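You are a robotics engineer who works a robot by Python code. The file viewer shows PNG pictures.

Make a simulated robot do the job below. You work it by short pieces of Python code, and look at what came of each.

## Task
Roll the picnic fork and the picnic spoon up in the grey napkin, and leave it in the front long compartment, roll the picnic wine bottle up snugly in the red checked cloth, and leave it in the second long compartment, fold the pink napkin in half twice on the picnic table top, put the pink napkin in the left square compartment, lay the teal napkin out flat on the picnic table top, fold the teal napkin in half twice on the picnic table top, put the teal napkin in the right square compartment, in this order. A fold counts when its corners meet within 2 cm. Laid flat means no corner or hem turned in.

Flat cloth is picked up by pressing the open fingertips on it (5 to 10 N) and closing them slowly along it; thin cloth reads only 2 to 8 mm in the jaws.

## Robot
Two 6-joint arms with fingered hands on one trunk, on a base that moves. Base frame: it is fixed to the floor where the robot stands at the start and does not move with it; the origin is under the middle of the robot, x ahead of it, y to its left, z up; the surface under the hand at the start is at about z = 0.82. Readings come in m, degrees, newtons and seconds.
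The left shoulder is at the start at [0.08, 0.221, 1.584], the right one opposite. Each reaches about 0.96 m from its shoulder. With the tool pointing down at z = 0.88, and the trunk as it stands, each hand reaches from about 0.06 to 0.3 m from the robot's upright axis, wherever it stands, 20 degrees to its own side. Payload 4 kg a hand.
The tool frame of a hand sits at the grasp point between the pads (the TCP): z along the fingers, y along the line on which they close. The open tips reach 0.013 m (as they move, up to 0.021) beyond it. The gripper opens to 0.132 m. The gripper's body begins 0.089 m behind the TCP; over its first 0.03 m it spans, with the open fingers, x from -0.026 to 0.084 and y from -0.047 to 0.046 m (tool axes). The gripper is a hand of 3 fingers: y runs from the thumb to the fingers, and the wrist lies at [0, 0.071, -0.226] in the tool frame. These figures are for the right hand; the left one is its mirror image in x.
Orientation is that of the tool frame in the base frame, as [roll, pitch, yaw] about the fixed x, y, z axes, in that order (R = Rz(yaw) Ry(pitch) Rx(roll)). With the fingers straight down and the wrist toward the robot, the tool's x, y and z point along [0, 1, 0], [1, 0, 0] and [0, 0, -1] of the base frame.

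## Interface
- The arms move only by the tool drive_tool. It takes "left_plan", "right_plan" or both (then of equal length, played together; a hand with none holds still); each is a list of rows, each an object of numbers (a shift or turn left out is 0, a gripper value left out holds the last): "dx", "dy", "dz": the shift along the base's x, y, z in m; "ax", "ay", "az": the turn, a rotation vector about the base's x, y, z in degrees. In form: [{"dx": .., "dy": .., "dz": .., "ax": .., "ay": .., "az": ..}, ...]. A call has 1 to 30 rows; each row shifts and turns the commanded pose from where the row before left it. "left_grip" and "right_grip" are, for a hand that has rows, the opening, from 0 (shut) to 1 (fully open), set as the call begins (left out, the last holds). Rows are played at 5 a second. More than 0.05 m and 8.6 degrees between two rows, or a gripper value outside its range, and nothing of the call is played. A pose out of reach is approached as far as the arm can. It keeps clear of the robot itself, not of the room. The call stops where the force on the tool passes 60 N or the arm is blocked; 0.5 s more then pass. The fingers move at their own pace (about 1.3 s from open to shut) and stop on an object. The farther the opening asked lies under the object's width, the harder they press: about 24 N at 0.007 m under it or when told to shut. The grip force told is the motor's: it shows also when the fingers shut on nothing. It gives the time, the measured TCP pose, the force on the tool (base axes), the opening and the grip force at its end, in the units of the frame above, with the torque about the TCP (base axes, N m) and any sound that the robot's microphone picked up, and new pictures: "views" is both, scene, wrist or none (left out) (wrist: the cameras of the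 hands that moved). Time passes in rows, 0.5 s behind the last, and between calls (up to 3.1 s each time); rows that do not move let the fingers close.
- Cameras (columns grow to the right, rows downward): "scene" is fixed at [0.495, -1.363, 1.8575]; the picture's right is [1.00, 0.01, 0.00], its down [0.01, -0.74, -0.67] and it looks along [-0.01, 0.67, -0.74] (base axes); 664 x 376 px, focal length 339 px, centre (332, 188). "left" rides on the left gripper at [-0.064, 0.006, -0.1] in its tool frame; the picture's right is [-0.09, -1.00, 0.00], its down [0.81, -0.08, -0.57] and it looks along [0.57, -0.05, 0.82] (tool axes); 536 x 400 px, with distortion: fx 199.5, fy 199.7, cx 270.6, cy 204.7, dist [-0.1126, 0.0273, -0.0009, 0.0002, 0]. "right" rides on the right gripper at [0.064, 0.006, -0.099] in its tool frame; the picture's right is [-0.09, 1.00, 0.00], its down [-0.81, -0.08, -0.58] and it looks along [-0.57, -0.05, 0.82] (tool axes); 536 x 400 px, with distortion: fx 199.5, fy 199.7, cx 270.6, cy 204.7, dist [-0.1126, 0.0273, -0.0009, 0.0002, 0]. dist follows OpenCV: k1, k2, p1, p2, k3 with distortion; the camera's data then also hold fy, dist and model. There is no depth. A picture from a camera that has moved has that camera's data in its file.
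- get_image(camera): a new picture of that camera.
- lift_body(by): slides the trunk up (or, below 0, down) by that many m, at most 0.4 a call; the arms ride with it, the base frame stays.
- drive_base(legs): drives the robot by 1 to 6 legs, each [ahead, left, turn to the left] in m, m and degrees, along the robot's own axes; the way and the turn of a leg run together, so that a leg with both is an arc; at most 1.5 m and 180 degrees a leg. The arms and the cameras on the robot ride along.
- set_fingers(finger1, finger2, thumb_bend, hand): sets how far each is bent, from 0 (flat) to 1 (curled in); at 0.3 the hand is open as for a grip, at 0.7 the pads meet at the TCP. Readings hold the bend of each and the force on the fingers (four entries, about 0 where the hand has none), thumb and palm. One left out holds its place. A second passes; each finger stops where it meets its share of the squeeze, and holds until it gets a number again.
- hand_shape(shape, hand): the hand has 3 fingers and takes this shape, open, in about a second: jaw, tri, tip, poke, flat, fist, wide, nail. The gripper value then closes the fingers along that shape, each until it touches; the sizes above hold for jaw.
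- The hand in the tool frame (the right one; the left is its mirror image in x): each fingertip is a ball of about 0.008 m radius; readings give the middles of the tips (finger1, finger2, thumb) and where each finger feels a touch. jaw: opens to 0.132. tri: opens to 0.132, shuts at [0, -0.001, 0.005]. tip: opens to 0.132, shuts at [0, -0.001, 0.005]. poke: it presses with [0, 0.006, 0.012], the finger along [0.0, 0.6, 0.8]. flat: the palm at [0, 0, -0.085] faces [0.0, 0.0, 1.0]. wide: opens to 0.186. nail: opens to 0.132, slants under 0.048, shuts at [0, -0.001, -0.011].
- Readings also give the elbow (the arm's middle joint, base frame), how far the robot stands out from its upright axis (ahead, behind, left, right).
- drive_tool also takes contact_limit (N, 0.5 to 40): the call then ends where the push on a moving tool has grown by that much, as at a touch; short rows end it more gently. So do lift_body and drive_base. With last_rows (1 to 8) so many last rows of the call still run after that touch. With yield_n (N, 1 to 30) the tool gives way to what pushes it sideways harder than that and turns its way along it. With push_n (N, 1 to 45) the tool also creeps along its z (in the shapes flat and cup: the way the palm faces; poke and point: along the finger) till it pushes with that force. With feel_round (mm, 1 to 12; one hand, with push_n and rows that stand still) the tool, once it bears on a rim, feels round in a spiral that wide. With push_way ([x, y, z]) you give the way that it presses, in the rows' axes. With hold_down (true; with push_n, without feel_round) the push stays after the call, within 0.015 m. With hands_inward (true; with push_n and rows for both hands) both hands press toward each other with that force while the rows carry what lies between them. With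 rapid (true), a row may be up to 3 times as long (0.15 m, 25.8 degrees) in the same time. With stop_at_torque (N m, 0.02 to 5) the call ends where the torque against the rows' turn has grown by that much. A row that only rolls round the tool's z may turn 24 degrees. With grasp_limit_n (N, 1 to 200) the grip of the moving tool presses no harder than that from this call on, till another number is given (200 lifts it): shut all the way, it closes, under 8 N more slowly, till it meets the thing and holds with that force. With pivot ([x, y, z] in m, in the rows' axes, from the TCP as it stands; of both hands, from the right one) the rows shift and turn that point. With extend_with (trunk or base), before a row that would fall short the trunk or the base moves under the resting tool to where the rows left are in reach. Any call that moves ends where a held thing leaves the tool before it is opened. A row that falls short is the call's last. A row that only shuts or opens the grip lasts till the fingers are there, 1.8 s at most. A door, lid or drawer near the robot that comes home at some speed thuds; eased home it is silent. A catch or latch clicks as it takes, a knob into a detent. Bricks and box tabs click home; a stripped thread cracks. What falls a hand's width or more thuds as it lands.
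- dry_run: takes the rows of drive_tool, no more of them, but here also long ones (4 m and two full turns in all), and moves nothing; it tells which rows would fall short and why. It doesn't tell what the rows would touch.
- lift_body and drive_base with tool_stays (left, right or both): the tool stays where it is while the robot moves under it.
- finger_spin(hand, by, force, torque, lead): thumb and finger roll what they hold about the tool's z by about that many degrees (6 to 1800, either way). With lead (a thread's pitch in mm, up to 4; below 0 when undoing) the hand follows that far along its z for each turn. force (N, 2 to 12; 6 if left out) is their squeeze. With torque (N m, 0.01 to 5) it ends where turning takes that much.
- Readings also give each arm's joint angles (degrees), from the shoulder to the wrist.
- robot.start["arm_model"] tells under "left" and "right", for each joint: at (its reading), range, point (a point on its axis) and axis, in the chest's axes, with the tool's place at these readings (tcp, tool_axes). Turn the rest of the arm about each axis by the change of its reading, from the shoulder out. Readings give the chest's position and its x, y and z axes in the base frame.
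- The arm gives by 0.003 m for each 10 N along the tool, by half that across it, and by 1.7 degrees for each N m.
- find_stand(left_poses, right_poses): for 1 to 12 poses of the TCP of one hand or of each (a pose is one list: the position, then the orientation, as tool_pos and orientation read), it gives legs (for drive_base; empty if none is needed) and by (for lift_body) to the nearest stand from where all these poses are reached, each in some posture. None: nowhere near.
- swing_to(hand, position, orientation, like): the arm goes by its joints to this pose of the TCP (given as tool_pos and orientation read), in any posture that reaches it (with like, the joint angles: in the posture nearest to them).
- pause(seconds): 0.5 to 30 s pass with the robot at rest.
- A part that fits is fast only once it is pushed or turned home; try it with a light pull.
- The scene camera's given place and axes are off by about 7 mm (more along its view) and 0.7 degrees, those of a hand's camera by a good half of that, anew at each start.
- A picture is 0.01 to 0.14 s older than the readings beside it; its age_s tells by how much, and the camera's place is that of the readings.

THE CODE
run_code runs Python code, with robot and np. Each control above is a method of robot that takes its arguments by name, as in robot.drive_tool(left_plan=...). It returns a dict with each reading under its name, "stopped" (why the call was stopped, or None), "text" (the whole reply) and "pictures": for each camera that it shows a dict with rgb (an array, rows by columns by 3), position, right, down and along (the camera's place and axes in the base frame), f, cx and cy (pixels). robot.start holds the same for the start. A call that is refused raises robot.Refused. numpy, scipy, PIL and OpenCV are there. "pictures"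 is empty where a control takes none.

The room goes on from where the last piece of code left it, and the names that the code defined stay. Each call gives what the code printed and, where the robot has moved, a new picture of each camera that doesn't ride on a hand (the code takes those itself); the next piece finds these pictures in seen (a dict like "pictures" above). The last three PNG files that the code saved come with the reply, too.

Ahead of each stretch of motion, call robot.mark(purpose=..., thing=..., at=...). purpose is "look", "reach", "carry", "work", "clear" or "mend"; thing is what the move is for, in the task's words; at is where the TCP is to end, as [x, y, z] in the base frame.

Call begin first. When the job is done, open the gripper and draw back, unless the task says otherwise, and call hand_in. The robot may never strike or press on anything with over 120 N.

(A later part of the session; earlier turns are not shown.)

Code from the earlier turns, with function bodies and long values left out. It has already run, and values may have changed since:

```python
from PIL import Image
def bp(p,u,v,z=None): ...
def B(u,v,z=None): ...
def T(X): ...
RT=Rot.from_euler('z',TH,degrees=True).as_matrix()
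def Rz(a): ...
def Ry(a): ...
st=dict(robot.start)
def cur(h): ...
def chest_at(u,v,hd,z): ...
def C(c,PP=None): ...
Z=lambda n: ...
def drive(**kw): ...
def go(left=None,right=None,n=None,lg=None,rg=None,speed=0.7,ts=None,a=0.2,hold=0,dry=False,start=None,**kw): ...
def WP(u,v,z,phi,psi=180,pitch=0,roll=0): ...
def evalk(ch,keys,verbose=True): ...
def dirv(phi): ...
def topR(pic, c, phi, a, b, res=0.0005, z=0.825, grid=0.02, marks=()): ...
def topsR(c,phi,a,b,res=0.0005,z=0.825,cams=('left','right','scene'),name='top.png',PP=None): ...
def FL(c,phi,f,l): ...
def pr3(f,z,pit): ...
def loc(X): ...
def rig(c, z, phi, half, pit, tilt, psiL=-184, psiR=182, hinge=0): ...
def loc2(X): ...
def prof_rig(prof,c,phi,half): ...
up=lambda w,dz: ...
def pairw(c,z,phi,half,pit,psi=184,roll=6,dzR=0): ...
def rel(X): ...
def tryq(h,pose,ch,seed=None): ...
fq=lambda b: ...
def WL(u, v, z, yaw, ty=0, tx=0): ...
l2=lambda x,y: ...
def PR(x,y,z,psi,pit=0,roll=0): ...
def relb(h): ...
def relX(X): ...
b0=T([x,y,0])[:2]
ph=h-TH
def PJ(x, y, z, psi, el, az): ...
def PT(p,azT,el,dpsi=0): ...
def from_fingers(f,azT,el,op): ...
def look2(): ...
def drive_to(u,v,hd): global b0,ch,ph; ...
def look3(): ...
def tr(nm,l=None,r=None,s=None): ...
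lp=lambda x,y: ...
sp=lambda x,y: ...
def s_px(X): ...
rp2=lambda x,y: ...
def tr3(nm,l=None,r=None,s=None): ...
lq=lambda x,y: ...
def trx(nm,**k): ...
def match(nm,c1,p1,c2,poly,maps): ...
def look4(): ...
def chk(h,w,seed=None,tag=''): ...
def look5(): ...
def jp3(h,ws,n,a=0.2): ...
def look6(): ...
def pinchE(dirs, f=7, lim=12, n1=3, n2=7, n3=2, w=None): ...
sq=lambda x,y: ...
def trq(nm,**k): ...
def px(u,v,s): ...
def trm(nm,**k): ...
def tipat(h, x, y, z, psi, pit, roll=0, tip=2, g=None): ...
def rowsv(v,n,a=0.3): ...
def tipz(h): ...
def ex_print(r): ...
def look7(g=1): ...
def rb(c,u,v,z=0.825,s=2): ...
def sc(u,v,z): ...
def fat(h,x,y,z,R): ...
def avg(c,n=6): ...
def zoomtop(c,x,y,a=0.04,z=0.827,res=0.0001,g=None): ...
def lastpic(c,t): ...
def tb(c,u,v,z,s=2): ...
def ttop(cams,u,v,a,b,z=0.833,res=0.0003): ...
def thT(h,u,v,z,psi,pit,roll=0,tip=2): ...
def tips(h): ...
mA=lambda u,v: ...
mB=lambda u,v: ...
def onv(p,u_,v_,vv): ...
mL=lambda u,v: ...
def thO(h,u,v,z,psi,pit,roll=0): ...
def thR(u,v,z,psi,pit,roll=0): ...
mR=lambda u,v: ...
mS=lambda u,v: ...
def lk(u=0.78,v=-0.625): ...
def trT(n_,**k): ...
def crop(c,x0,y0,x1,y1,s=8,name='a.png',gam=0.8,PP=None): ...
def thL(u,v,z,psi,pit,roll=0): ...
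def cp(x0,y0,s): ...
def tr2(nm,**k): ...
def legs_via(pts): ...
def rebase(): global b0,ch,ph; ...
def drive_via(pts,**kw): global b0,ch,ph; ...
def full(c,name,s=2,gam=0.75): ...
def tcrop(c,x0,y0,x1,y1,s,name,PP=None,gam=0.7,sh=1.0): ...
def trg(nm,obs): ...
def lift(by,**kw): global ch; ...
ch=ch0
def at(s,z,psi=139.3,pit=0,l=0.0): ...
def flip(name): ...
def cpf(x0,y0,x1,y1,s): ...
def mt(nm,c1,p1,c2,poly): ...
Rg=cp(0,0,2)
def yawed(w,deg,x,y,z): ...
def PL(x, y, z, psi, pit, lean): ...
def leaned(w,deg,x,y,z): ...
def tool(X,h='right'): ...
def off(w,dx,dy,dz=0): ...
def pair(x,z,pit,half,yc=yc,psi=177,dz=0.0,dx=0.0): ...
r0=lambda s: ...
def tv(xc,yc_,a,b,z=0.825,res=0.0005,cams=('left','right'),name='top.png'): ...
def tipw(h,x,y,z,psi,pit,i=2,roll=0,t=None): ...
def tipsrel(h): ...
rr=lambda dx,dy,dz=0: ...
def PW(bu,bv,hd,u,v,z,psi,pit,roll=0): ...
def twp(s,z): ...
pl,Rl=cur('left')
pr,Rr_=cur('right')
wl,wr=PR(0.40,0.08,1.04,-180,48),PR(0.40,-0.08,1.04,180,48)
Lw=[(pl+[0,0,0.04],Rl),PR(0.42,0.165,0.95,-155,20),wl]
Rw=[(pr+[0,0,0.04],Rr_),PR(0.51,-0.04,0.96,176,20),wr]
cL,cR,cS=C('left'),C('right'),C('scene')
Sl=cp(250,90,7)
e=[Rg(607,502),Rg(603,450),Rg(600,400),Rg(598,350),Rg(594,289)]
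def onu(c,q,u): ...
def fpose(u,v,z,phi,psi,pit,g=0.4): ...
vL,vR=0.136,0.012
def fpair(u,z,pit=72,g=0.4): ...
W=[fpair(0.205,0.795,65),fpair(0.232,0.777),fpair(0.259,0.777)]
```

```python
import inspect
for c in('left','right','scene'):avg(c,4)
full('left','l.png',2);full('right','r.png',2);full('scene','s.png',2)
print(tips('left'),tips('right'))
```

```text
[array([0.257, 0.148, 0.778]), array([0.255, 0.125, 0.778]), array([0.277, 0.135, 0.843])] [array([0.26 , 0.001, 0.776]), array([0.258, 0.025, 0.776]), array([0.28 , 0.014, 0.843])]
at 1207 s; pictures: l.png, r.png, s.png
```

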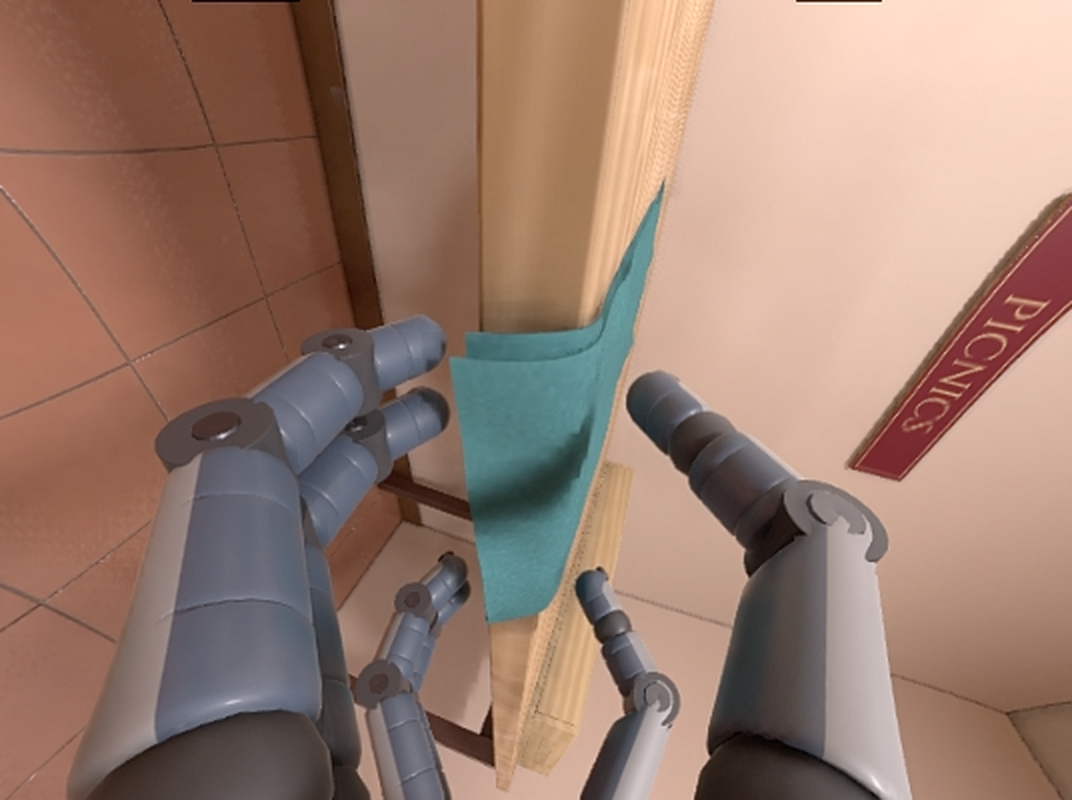

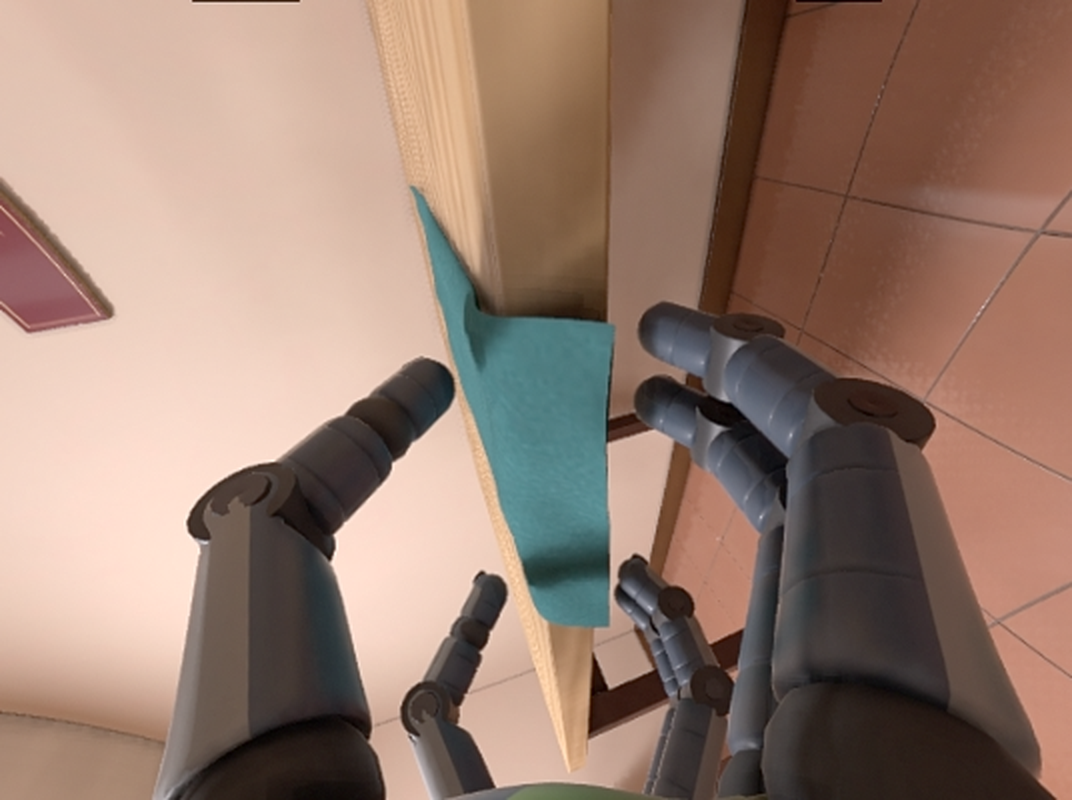

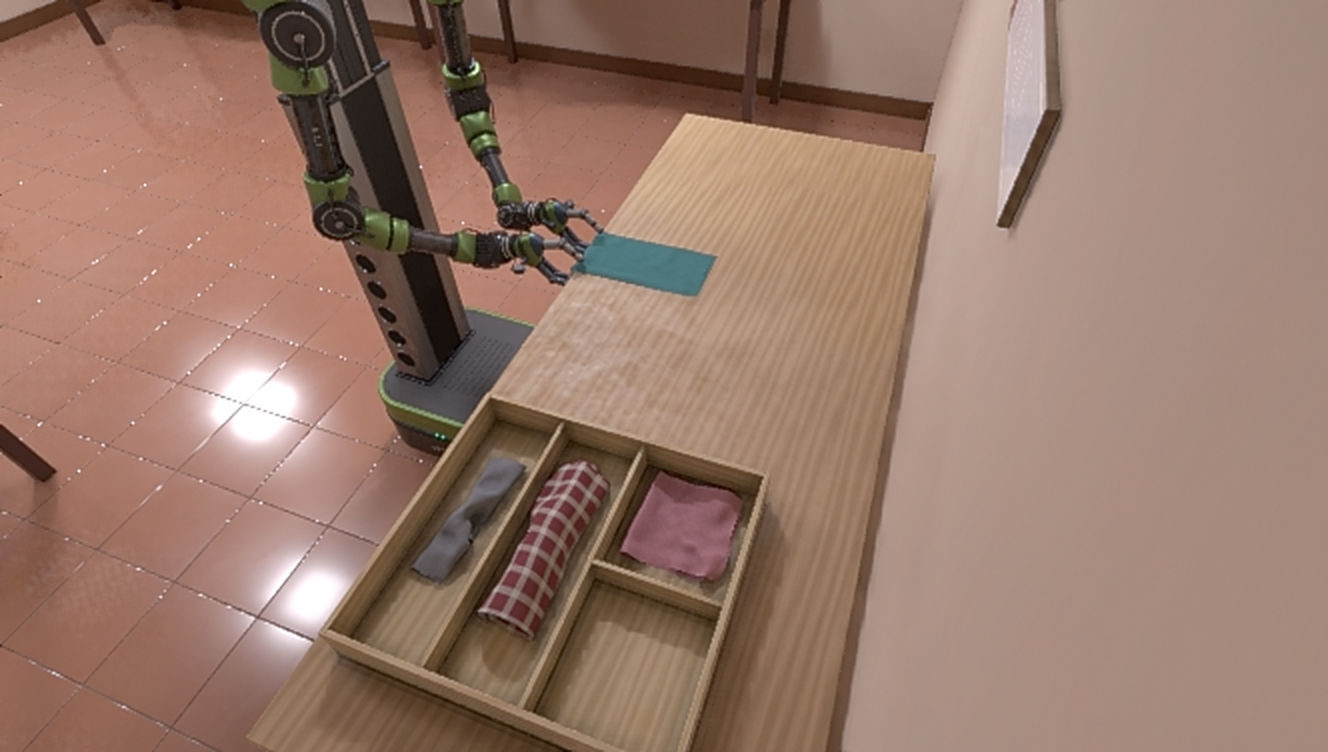

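```python
ks=[fpair(0.2605,0.780),fpair(0.259,0.788),fpair(0.254,0.798),fpair(0.250,0.812)]
robot.mark(purpose='reach',thing='teal napkin',at=ks[-1][0][0].tolist())
r=go([k[0] for k in ks],[k[1] for k in ks],n=10)
print(tips('left'),tips('right'),st['left_force'] if 'left_force' in st else [k for k in st])
for c in('left','right'):avg(c,4)
full('left','l.png',2);full('right','r.png',2)
```

```text
[array([0.252, 0.147, 0.81 ]), array([0.251, 0.123, 0.81 ]), array([0.273, 0.134, 0.875])] [array([ 0.25 , -0.001,  0.812]), array([0.249, 0.023, 0.813]), array([0.27 , 0.013, 0.88 ])] [-0.5, 0.0, -0.7]
at 1210 s; pictures: scene, l.png, r.png
```

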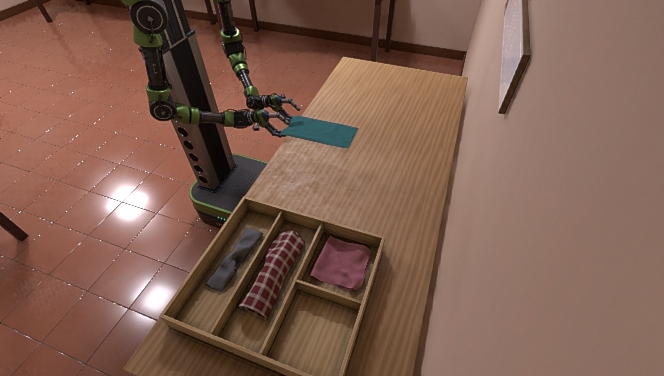

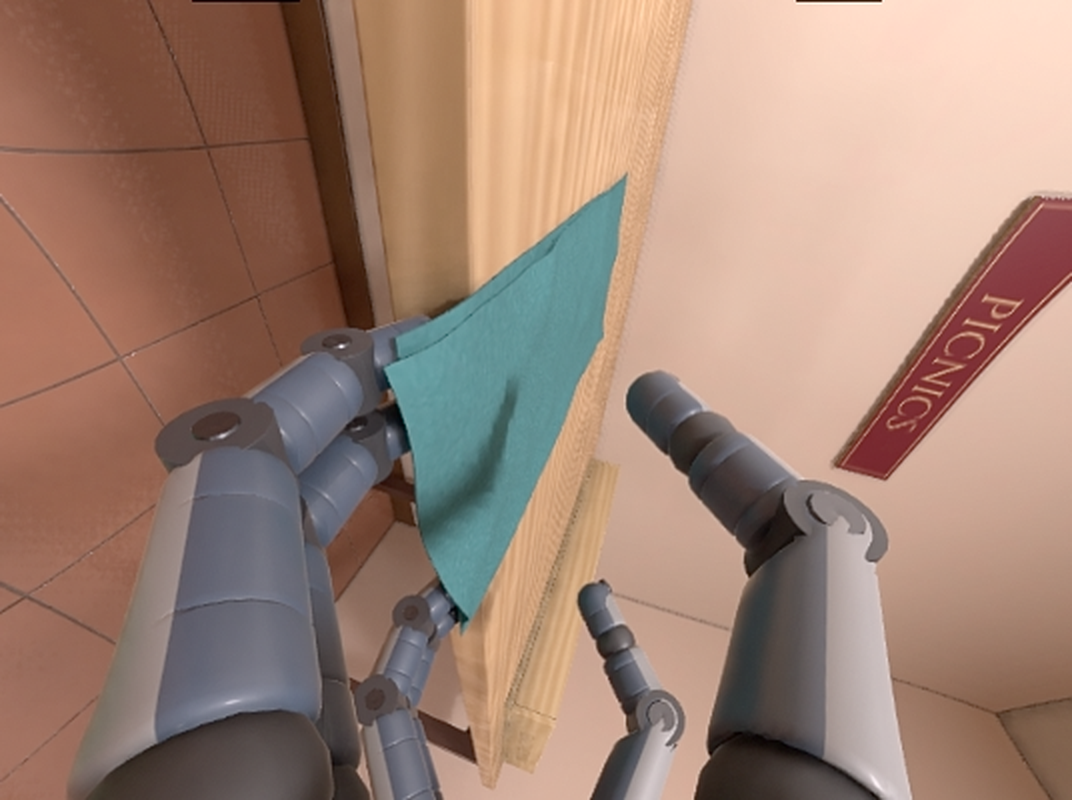

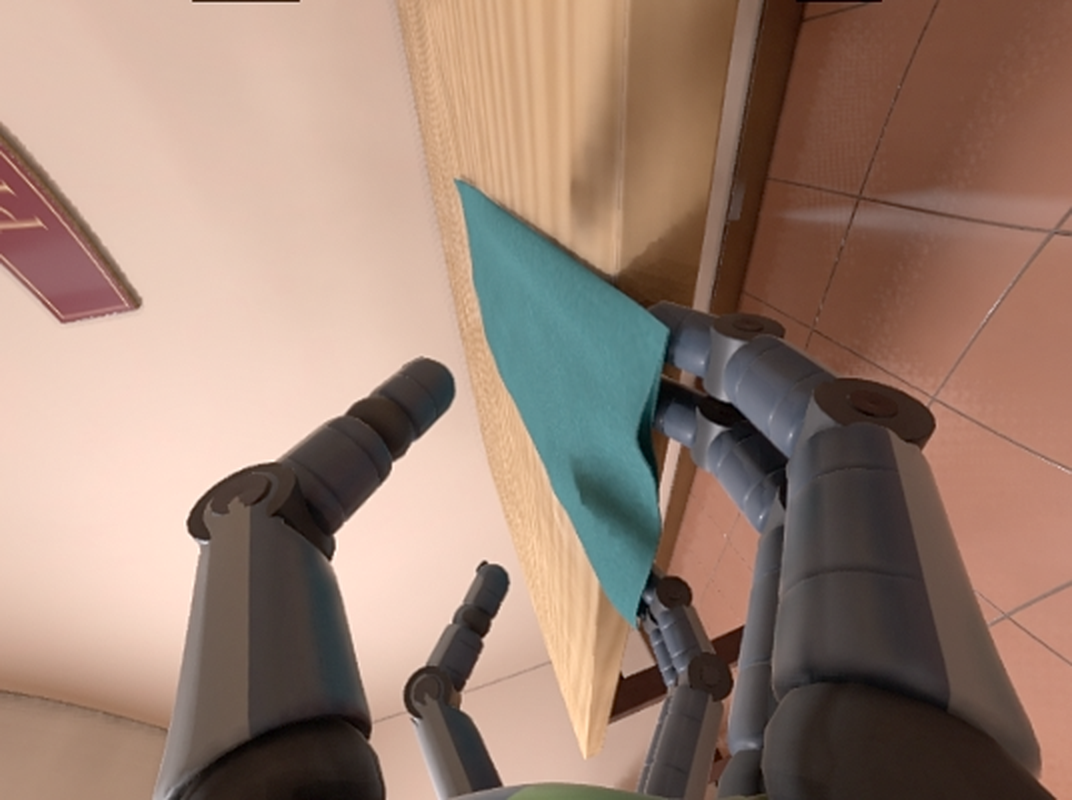

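```python
for c in('left','right'):avg(c,8)
crop('right',280,130,400,330,6,'r.png',gam=0.6);crop('left',170,140,280,330,6,'l.png',gam=0.6)
```

```text
at 1210 s; pictures: r.png, l.png
```

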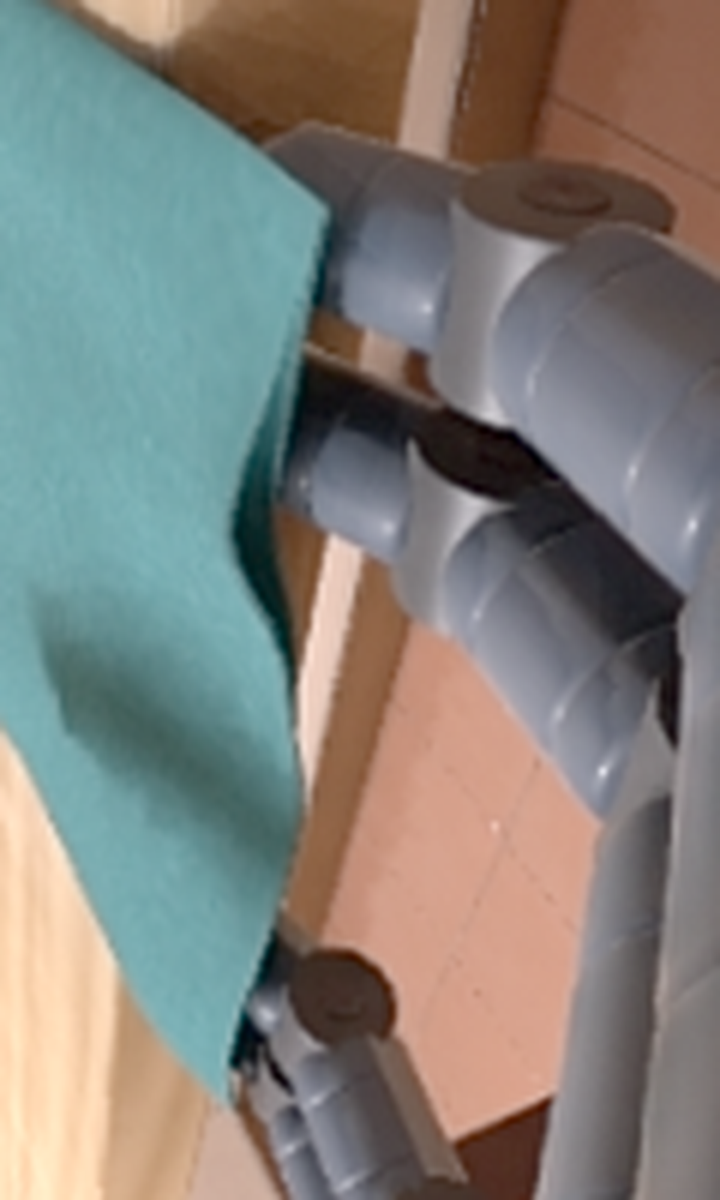

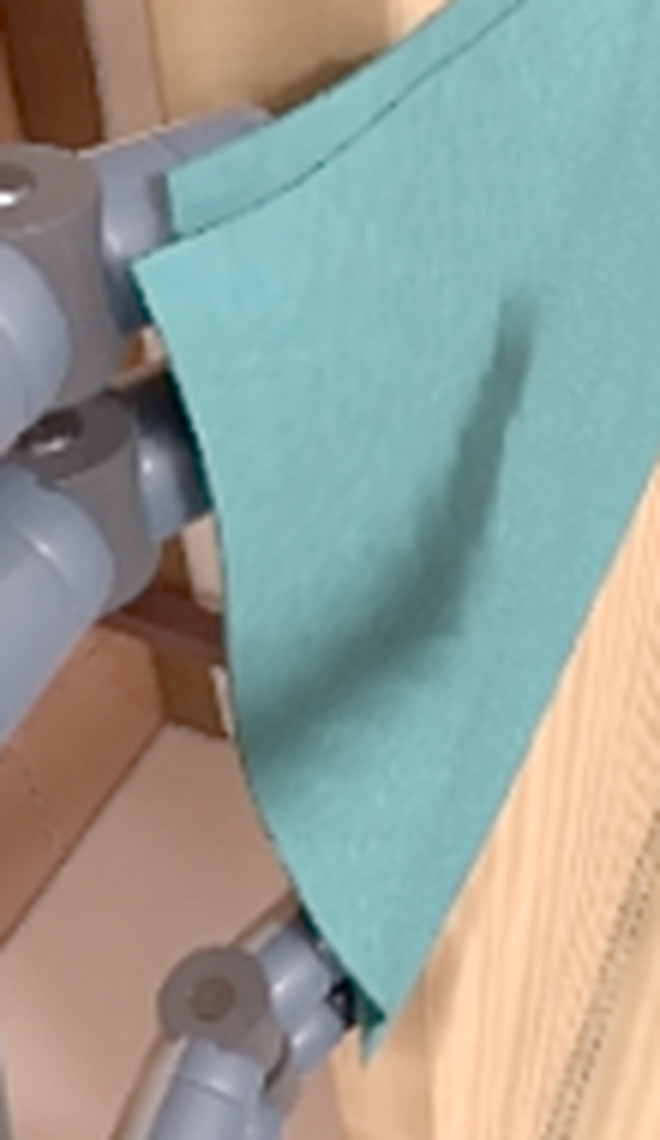

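```python
cr=cp(280,130,6);cl=cp(170,140,6)
L,R_=C('left'),C('right')
trg('right corner',[(R_,*cr(328,210)),(L,*cl(368,1062))])
trg('left upper corner',[(R_,*cr(228,1100)),(L,*cl(133,265))])
for q in[cr(328,210),cr(300,350),cr(275,480),cr(235,530)]:
    print([T(bp(R_,*q,z)).round(3) for z in(0.82,0.825)])
for q in[cl(133,265),cl(168,175),cl(200,470)]:
    print([T(bp(L,*q,z)).round(3) for z in(0.82,0.825)])
print(T(np.array(R_['position'])),T(np.array(L['position'])))
```

```text
right corner [ 0.239 -0.009  0.82 ] rel [ 0.451 -0.071  0.82 ] [0.001 0.001]
left upper corner [0.231 0.155 0.817] rel [0.439 0.093 0.817] [0. 0.]
[array([ 0.238, -0.009,  0.82 ]), array([ 0.231, -0.014,  0.825])]
[array([0.239, 0.005, 0.82 ]), array([ 0.232, -0.001,  0.825])]
[array([0.24 , 0.022, 0.82 ]), array([0.233, 0.014, 0.825])]
[array([0.246, 0.034, 0.82 ]), array([0.239, 0.025, 0.825])]
[array([0.226, 0.159, 0.82 ]), array([0.221, 0.163, 0.825])]
[array([0.232, 0.163, 0.82 ]), array([0.226, 0.167, 0.825])]
[array([0.23 , 0.137, 0.82 ]), array([0.224, 0.144, 0.825])]
[ 0.163 -0.057  0.873] [0.169 0.206 0.87 ]
at 1210 s; pictures: none, as the robot has not moved
```

```python
wl=fpose(0.256,vL,0.826,-4,-180,72,0.2); wr=fpose(0.2615,vR,0.828,4,180,72,0.2)
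robot.mark(purpose='reach',thing='teal napkin',at=wl[0].tolist())
go(wl,wr,n=4,lg=0.2,rg=0.2)
r=drive(left_plan=Z(4),right_plan=Z(4),left_grip=0.0,right_grip=0.0,grasp_limit_n=14)
print(tips('left'),tips('right'))
print({k:v for k,v in st.items() if 'opening' in k or 'grip' in k or k.endswith('_force')})
for c in('left','right'):avg(c,6)
full('left','l.png',2);full('right','r.png',2)
```

```text
[array([0.262, 0.147, 0.842]), array([0.261, 0.123, 0.842]), array([0.265, 0.136, 0.852])] [array([0.266, 0.001, 0.843]), array([0.266, 0.025, 0.842]), array([0.269, 0.013, 0.853])]
{'left_force': [-0.3, -0.4, 0.3], 'left_opening': 0.0, 'left_grip_force': 13.8, 'right_force': [-0.2, -0.1, 0.2], 'right_opening': 0.0, 'right_grip_force': 13.9}
at 1213 s; pictures: scene, l.png, r.png
```

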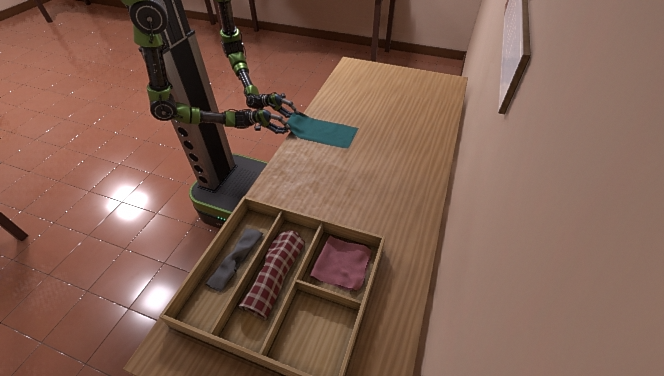

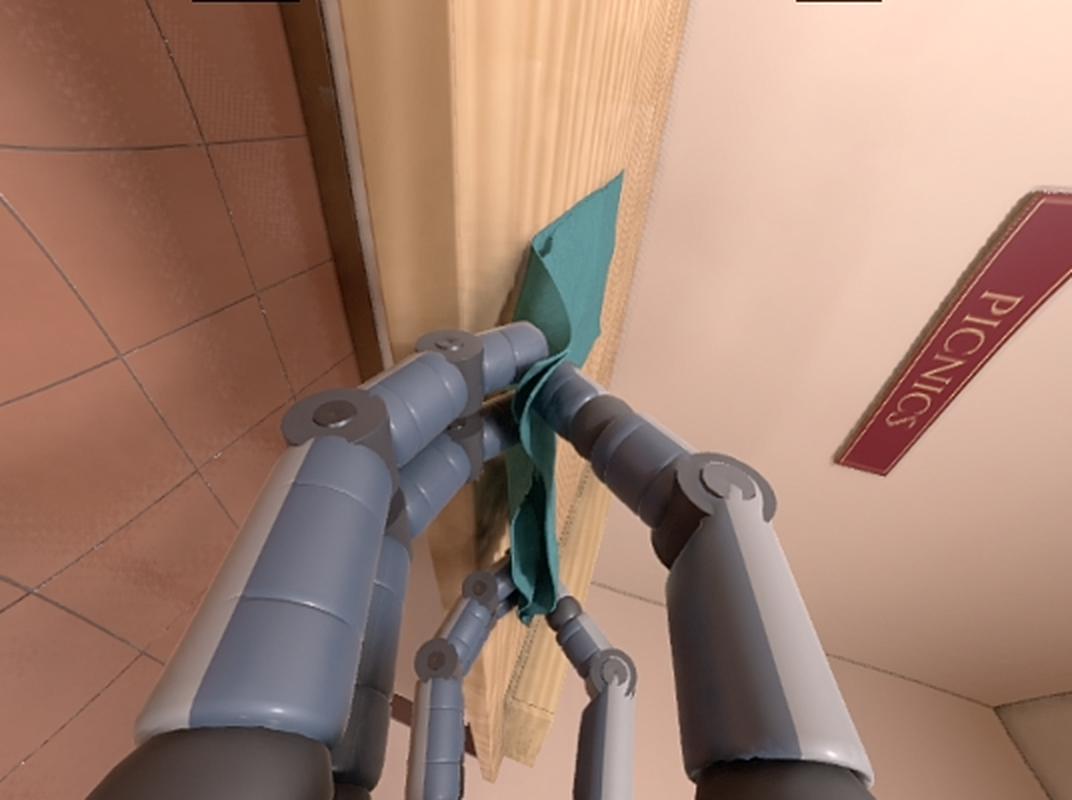

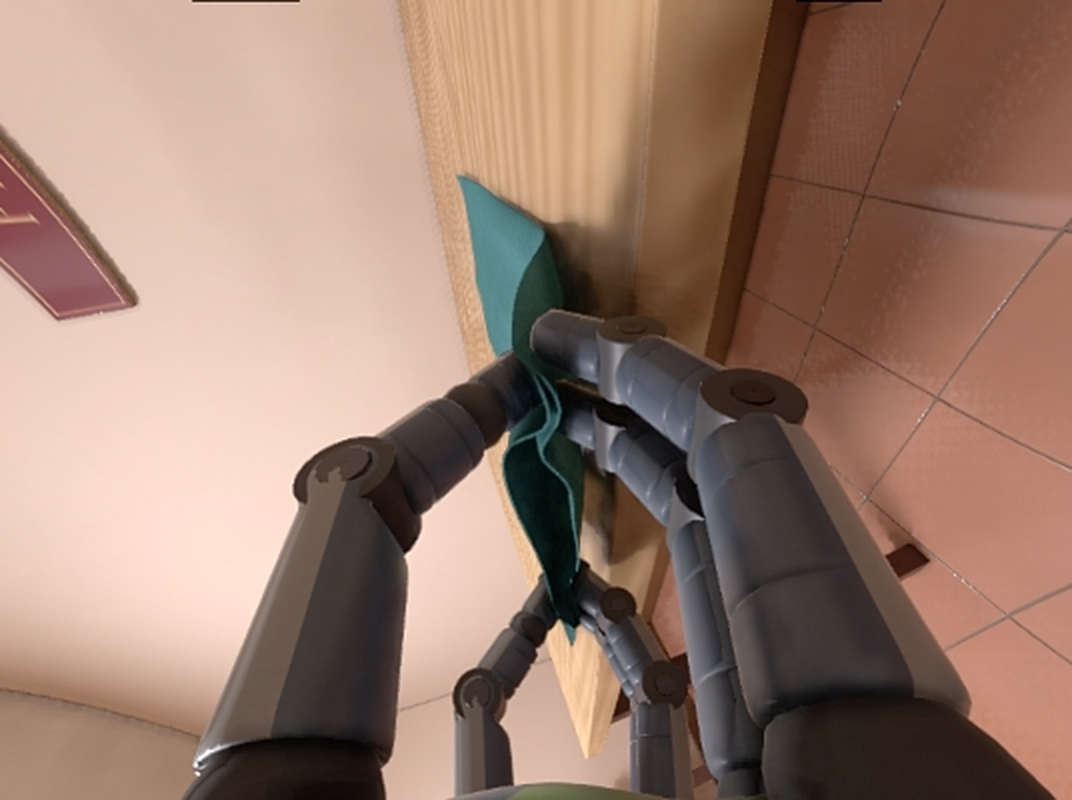

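```python
tcrop('right',235,150,315,330,6,'r.png',gam=0.6);tcrop('left',230,150,310,330,6,'l.png',gam=0.6)
a=Image.open('l.png');b=Image.open('r.png');im=Image.new('RGB',(a.width+b.width,a.height));im.paste(a,(0,0));im.paste(b,(a.width,0));im.save('lr.png')
import os;os.remove('l.png');os.remove('r.png')
```

```text
at 1213 s; pictures: lr.png
```

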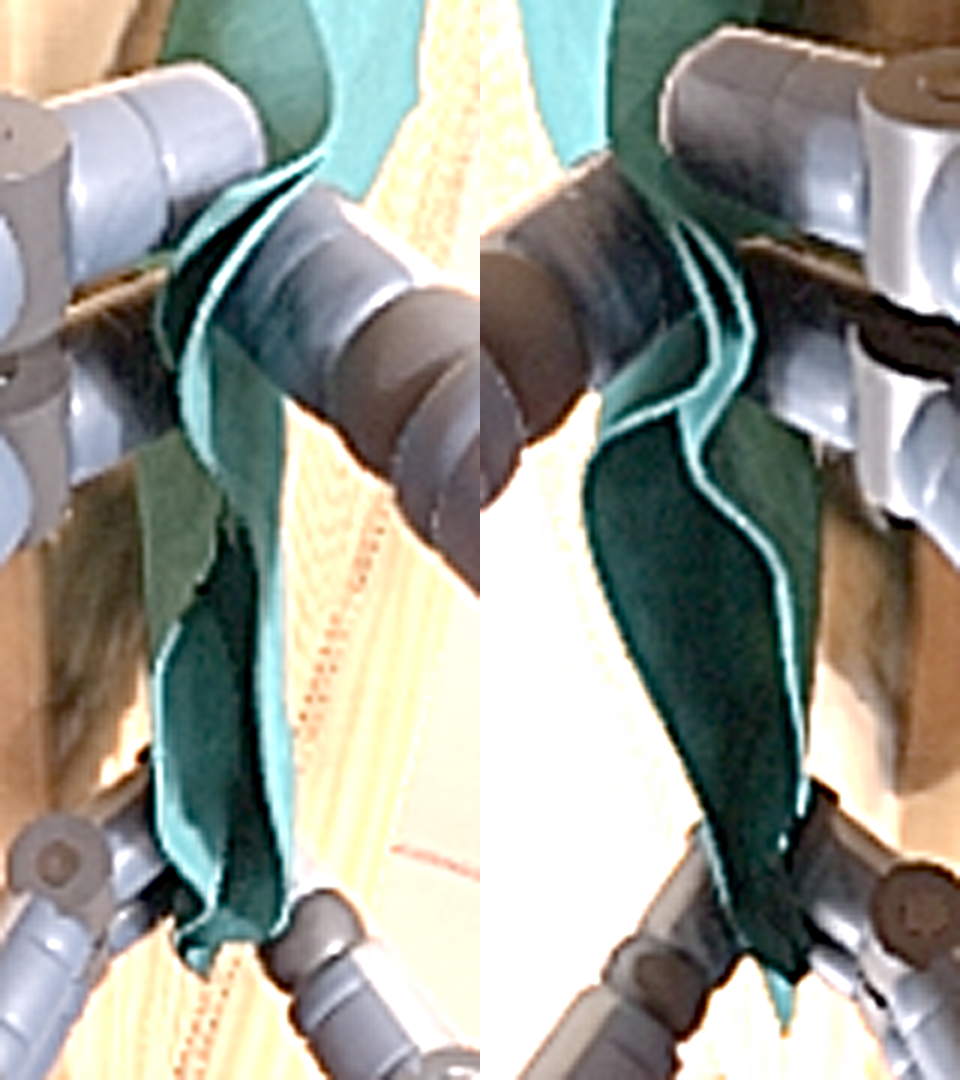

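```python
cr=cp(235,150,6);cl=cp(230,150,6)
L,R_=C('left'),C('right')
XL=mt('left corner',R_,cr(305,1030),L,[cl(325,155),cl(260,220),cl(215,290),cl(190,370),cl(205,460)])
XR=mt('right corner',L,cl(205,972),R_,[cr(150,170),cr(195,220),cr(230,290),cr(240,370)])
print(tool(XL,'left'),tool(XR,'right'))
print(T(cur('left')[0]),T(cur('right')[0]))
avg('scene',8);crop('scene',270,100,380,160,10,'s.png')
print(b0,ph,st['chest position'])
```

```text
left corner T [0.241 0.154 0.852] rel [0.449 0.092 0.852] 0.0 s 1.37
right corner T [0.249 0.002 0.854] rel [ 0.461 -0.06   0.854] 0.0 s 1.6
[-0.017  0.003 -0.018] [ 0.01  -0.    -0.015]
[0.257 0.136 0.849] [0.262 0.013 0.849]
[-0.21   0.073] -1.4000000000000021 [-0.1755, 0.1351, 1.3804]
at 1213 s; pictures: s.png
```

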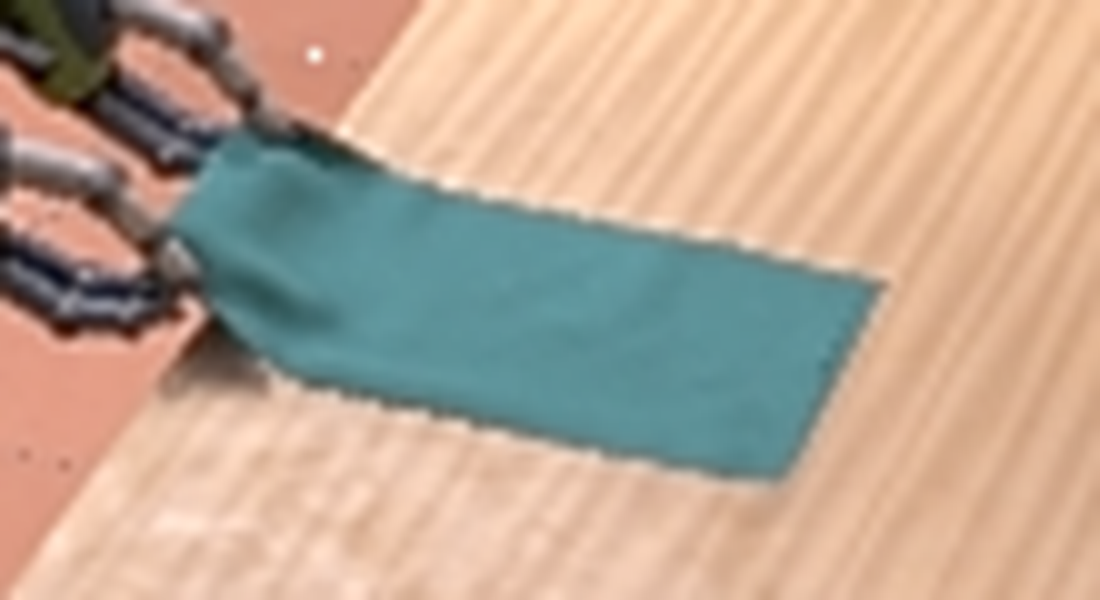

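```python
S=C('scene');cs=cp(270,100,10)
for nm,q in dict(farR=(783,482),farL=(888,283),r1=(300,380),r2=(540,432),l1=(440,188),l2=(660,228)).items():print(nm,T(bp(S,*cs(*q),0.823)).round(3))
for nm,c,q in(('farR',R_,(459,176)),('farL',L,(623,170))):
    print(nm,T(bp(c,*Rg(*q),0.822)).round(3))
trg('farR',[(R_,*Rg(459,176)),(S,*cs(783,482))]);trg('farL',[(L,*Rg(623,170)),(S,*cs(888,283))])
H0={h:cur(h) for h in('left','right')}
M0=(H0['left'][0]+H0['right'][0])/2
def hp(u,z,pit,vc=None,spin=0,yaw=0):
    # rigid two-hand frame; spin: in the cloth's plane; yaw: about vertical
    vc=T(M0)[1] if vc is None else vc
    Q=RT@Rz(yaw)@Ry(-(pit-72))@Ry(18)@Rz(spin)@Ry(-18)@RT.T
    return tuple((B(u,vc,z)+Q@(H0[h][0]-M0),Q@H0[h][1]) for h in('left','right'))
print(T(M0))
for cz,bu in((1.38,-0.21),(1.45,-0.21),(1.45,-0.15),(1.42,-0.17)):
    print(cz,bu);evalk(chest_at(bu,b0[1],ph,cz),[hp(0.26,0.849,72),hp(0.30,1.0,50),hp(0.29,1.16,30),hp(0.47,0.98,30),hp(0.42,0.97,35),hp(0.31,0.85,50)])
```

```text
farR [0.574 0.006 0.823]
farL [0.577 0.162 0.823]
r1 [ 0.335 -0.     0.823]
r2 [0.456 0.002 0.823]
l1 [0.342 0.161 0.823]
l2 [0.457 0.167 0.823]
farR [ 0.609 -0.001  0.822]
farL [0.547 0.167 0.822]
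farR [ 0.576 -0.003  0.828] rel [ 0.788 -0.057  0.828] [0.003 0.003]
farL [0.576 0.164 0.819] rel [0.784 0.111 0.819] [0.001 0.001]
[0.26  0.074 0.849]
1.38 -0.21
     [-43, -21, 89, -136, -59, -44] [-43, -19, 87, -138, -57, -42] hh 0.042
     [-33, -19, 129, -60, -36, -123] [-35, -17, 126, -60, -34, -124] hh 0.042
     [-29, 11, 146, -24, -90, -167] [-31, 12, 144, -24, -87, -167] hh 0.042
     [-17, 12, 104, -18, -49, -160] [-20, 14, 101, -18, -47, -159] hh 0.042
     [-20, 3, 112, -25, -43, -154] [-23, 4, 109, -25, -42, -154] hh 0.042
     [-32, -18, 103, -99, -30, -77] [-34, -16, 100, -101, -29, -76] hh 0.042
1.45 -0.21
     [-43, -15, 70, -140, -68, -34] [-43, -12, 68, -142, -67, -33] hh 0.042
     [-33, -21, 118, -78, -31, -103] [-35, -18, 116, -78, -30, -103] hh 0.042
     [-29, 0, 142, -25, -76, -161] [-31, 1, 140, -25, -74, -161] hh 0.042
     [-17, 10, 95, -22, -38, -154] [-20, 12, 92, -23, -36, -154] hh 0.042
     [-20, 0, 103, -32, -33, -145] [-23, 2, 99, -33, -32, -144] hh 0.042
     [-32, -15, 88, -117, -33, -56] [-34, -13, 85, -119, -33, -55] hh 0.042
1.45 -0.15
     [-57, -20, 73, -129, -78, -42] [-57, -18, 72, -132, -75, -41] hh 0.042
     [-43, -28, 123, -84, -40, -96] [-44, -26, 121, -84, -38, -96] hh 0.042
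     [-36, -8, 147, -32, -78, -157] X0.026 [-38, -6, 147, -31, -77, -157] X0.005 hh 0.034
     [-20, 1, 106, -25, -41, -151] [-23, 3, 103, -25, -39, -151] hh 0.042
     [-24, -8, 111, -37, -35, -140] [-26, -6, 108, -38, -34, -139] hh 0.042
     [-41, -22, 93, -112, -42, -60] [-42, -20, 91, -114, -41, -59] hh 0.042
1.42 -0.17
     [-52, -21, 81, -132, -70, -44] [-51, -20, 79, -134, -68, -42] hh 0.042
     [-39, -26, 126, -76, -38, -106] [-40, -23, 124, -75, -36, -107] hh 0.042
     [-34, 0, 147, -29, -84, -162] X0.023 [-36, 1, 147, -28, -82, -162] X0.002 hh 0.035
     [-19, 5, 106, -22, -45, -155] [-22, 7, 103, -22, -43, -155] hh 0.042
     [-22, -5, 113, -32, -39, -146] [-25, -3, 110, -32, -37, -146] hh 0.042
     [-37, -21, 98, -108, -37, -66] [-39, -19, 96, -110, -36, -65] hh 0.042
at 1213 s; pictures: none, as the robot has not moved
```

```python
ks=[hp(0.277,0.91,64),hp(0.295,1.02,48),hp(0.297,1.157,32)]
go([k[0] for k in ks],[k[1] for k in ks],n=20,dry=True)
robot.mark(purpose='work',thing='teal napkin',at=ks[-1][0][0].tolist())
go([k[0] for k in ks],[k[1] for k in ks],n=20,hold=3)
for c in('left','right','scene'):avg(c,4)
full('left','l.png',2);full('right','r.png',2);crop('scene',250,20,390,170,6,'s.png')
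```

```text
left n 20 ik err 0.0001 margin 1.3 maxdq 13.4 end [ -28.   10.  146.  -24.  -86. -167.]
right n 20 ik err 0.0001 margin 4.6 maxdq 13.4 end [ -31.   11.  142.  -24.  -84. -166.]
every row is in reach
left n 20 ik err 0.0001 margin 1.3 maxdq 13.4 end [ -28.   10.  146.  -24.  -86. -167.]
at 1219 s; pictures: scene, l.png, r.png, s.png
```

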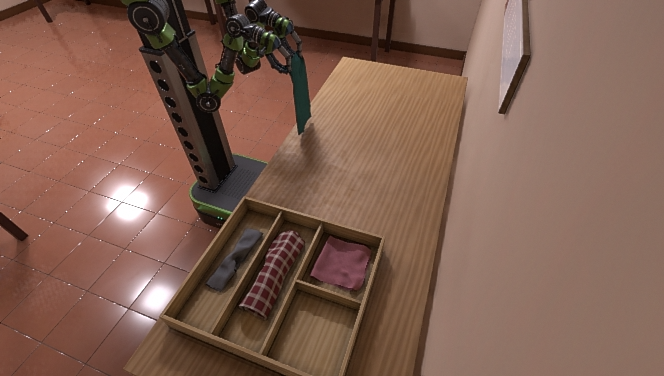

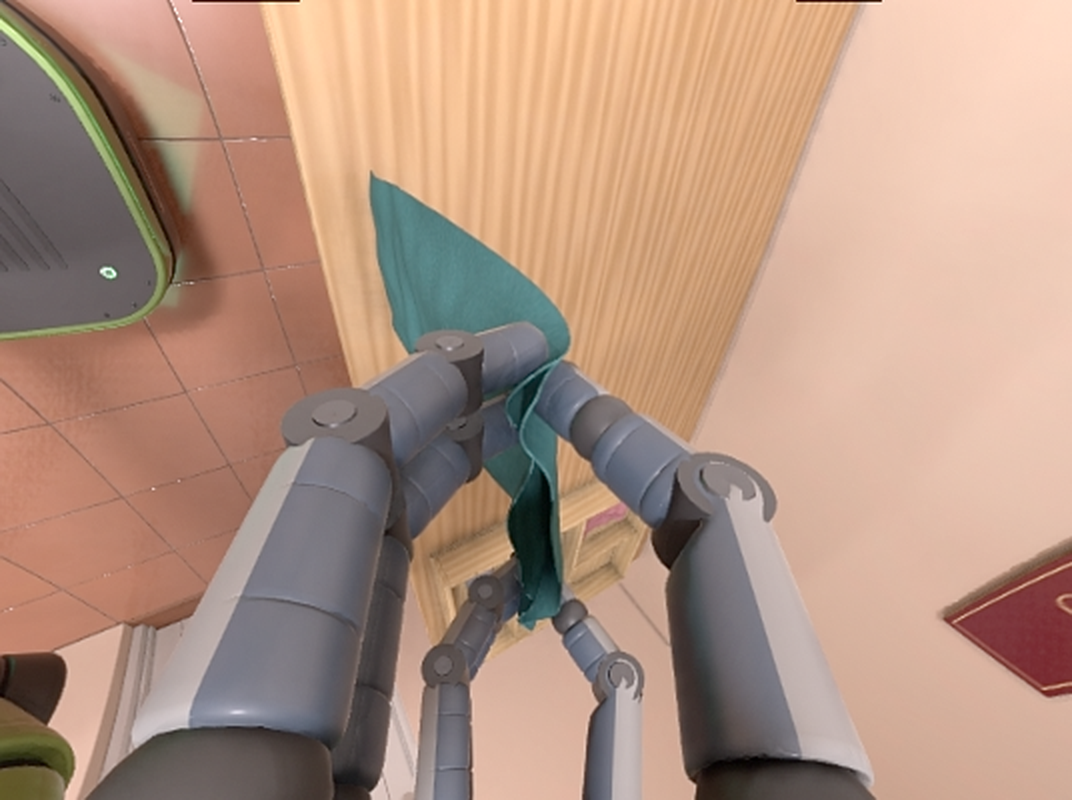

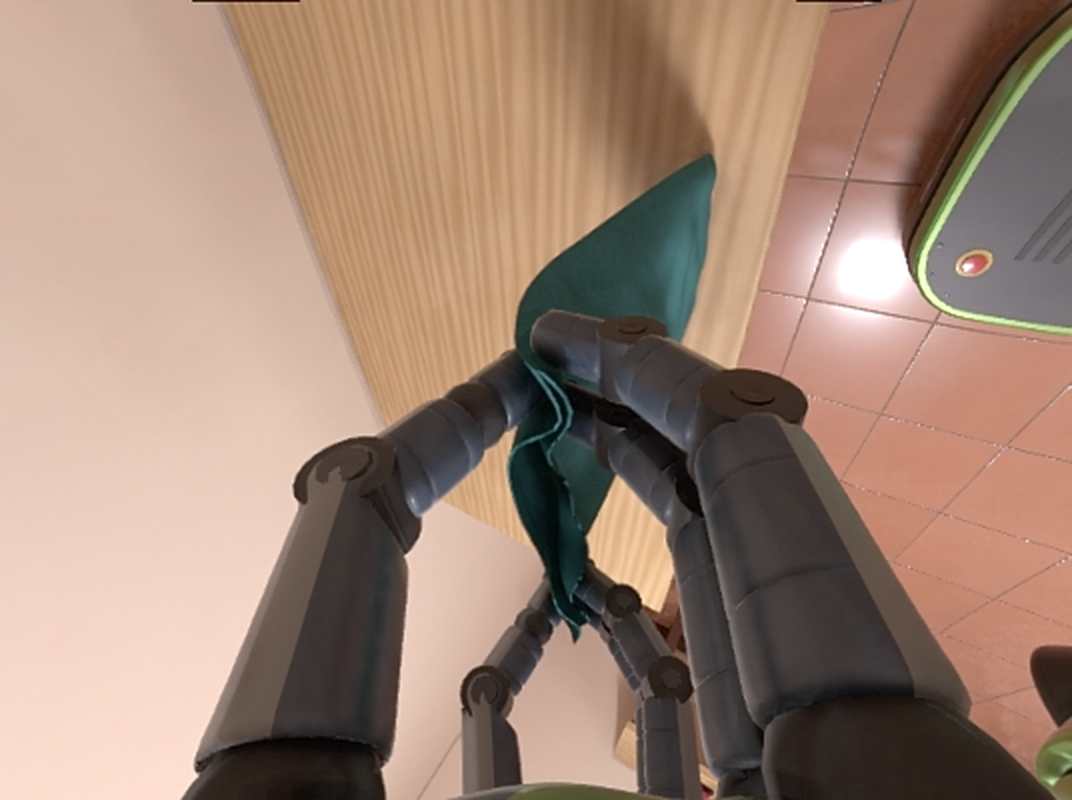

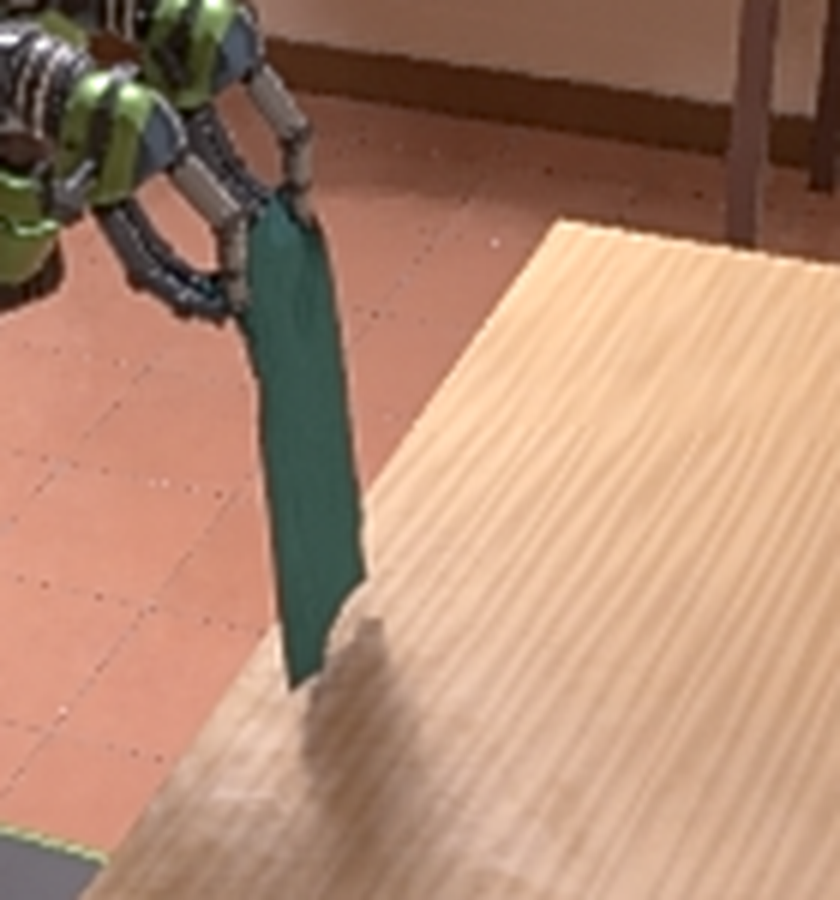

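```python
for c in('left','right','scene'):avg(c,8)
tcrop('left',170,70,240,190,8,'l.png',gam=0.8);tcrop('right',320,60,390,190,8,'r.png',gam=0.8);crop('scene',285,100,325,145,16,'s.png')
L,R_,S=C('left'),C('right'),C('scene');cs=cp(250,20,6)
trg('botR',[(R_,*Rg(712,154)),(S,*cs(292,690))]);trg('botL',[(L,*Rg(372,171)),(S,*cs(367,578))])
```

```text
botR [ 0.33  -0.009  0.845] rel [ 0.542 -0.069  0.845] [0.004 0.004]
botL [0.326 0.155 0.837] rel [0.534 0.096 0.837] [0.004 0.004]
at 1220 s; pictures: l.png, r.png, s.png
```

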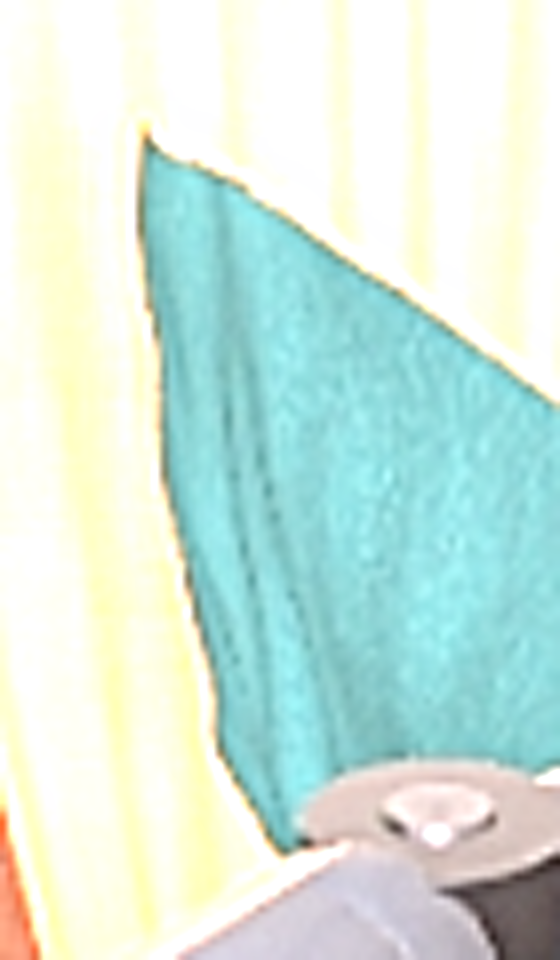

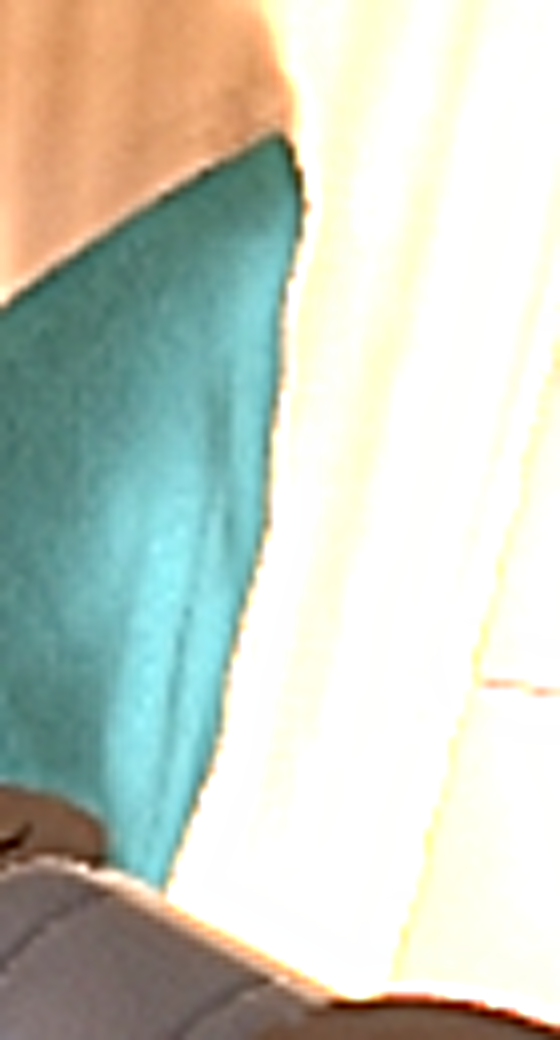

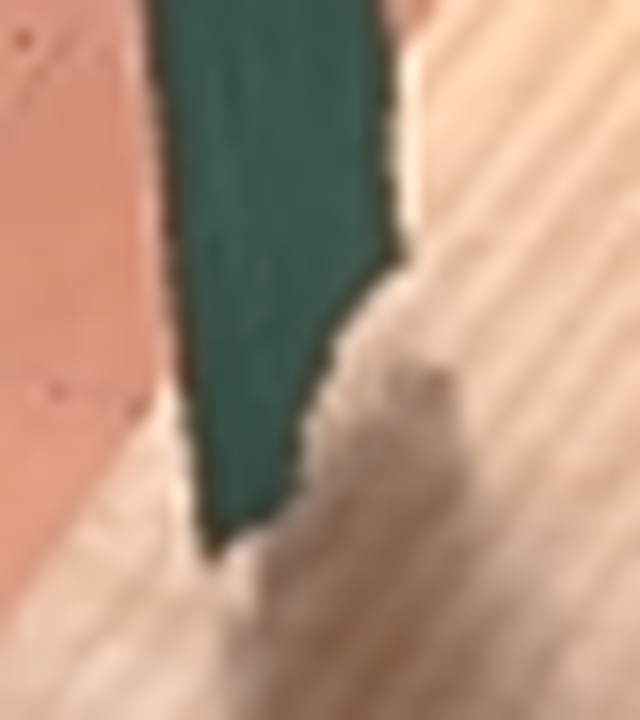

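```python
ks=[hp(0.304,1.140,32),hp(0.336,1.120,31),hp(0.386,1.075,30),hp(0.44,1.021,30),hp(0.487,0.975,30)]
robot.mark(purpose='work',thing='teal napkin',at=ks[-1][0][0].tolist())
go([k[0] for k in ks],[k[1] for k in ks],n=20)
for c in('left','right','scene'):avg(c,6)
full('left','l.png',2);full('right','r.png',2);crop('scene',270,60,390,160,8,'s.png')
```

```text
left n 20 ik err 0.0 margin 1.3 maxdq 3.1 end [ -16.   14.  101.  -17.  -47. -161.]
at 1225 s; pictures: scene, l.png, r.png, s.png
```

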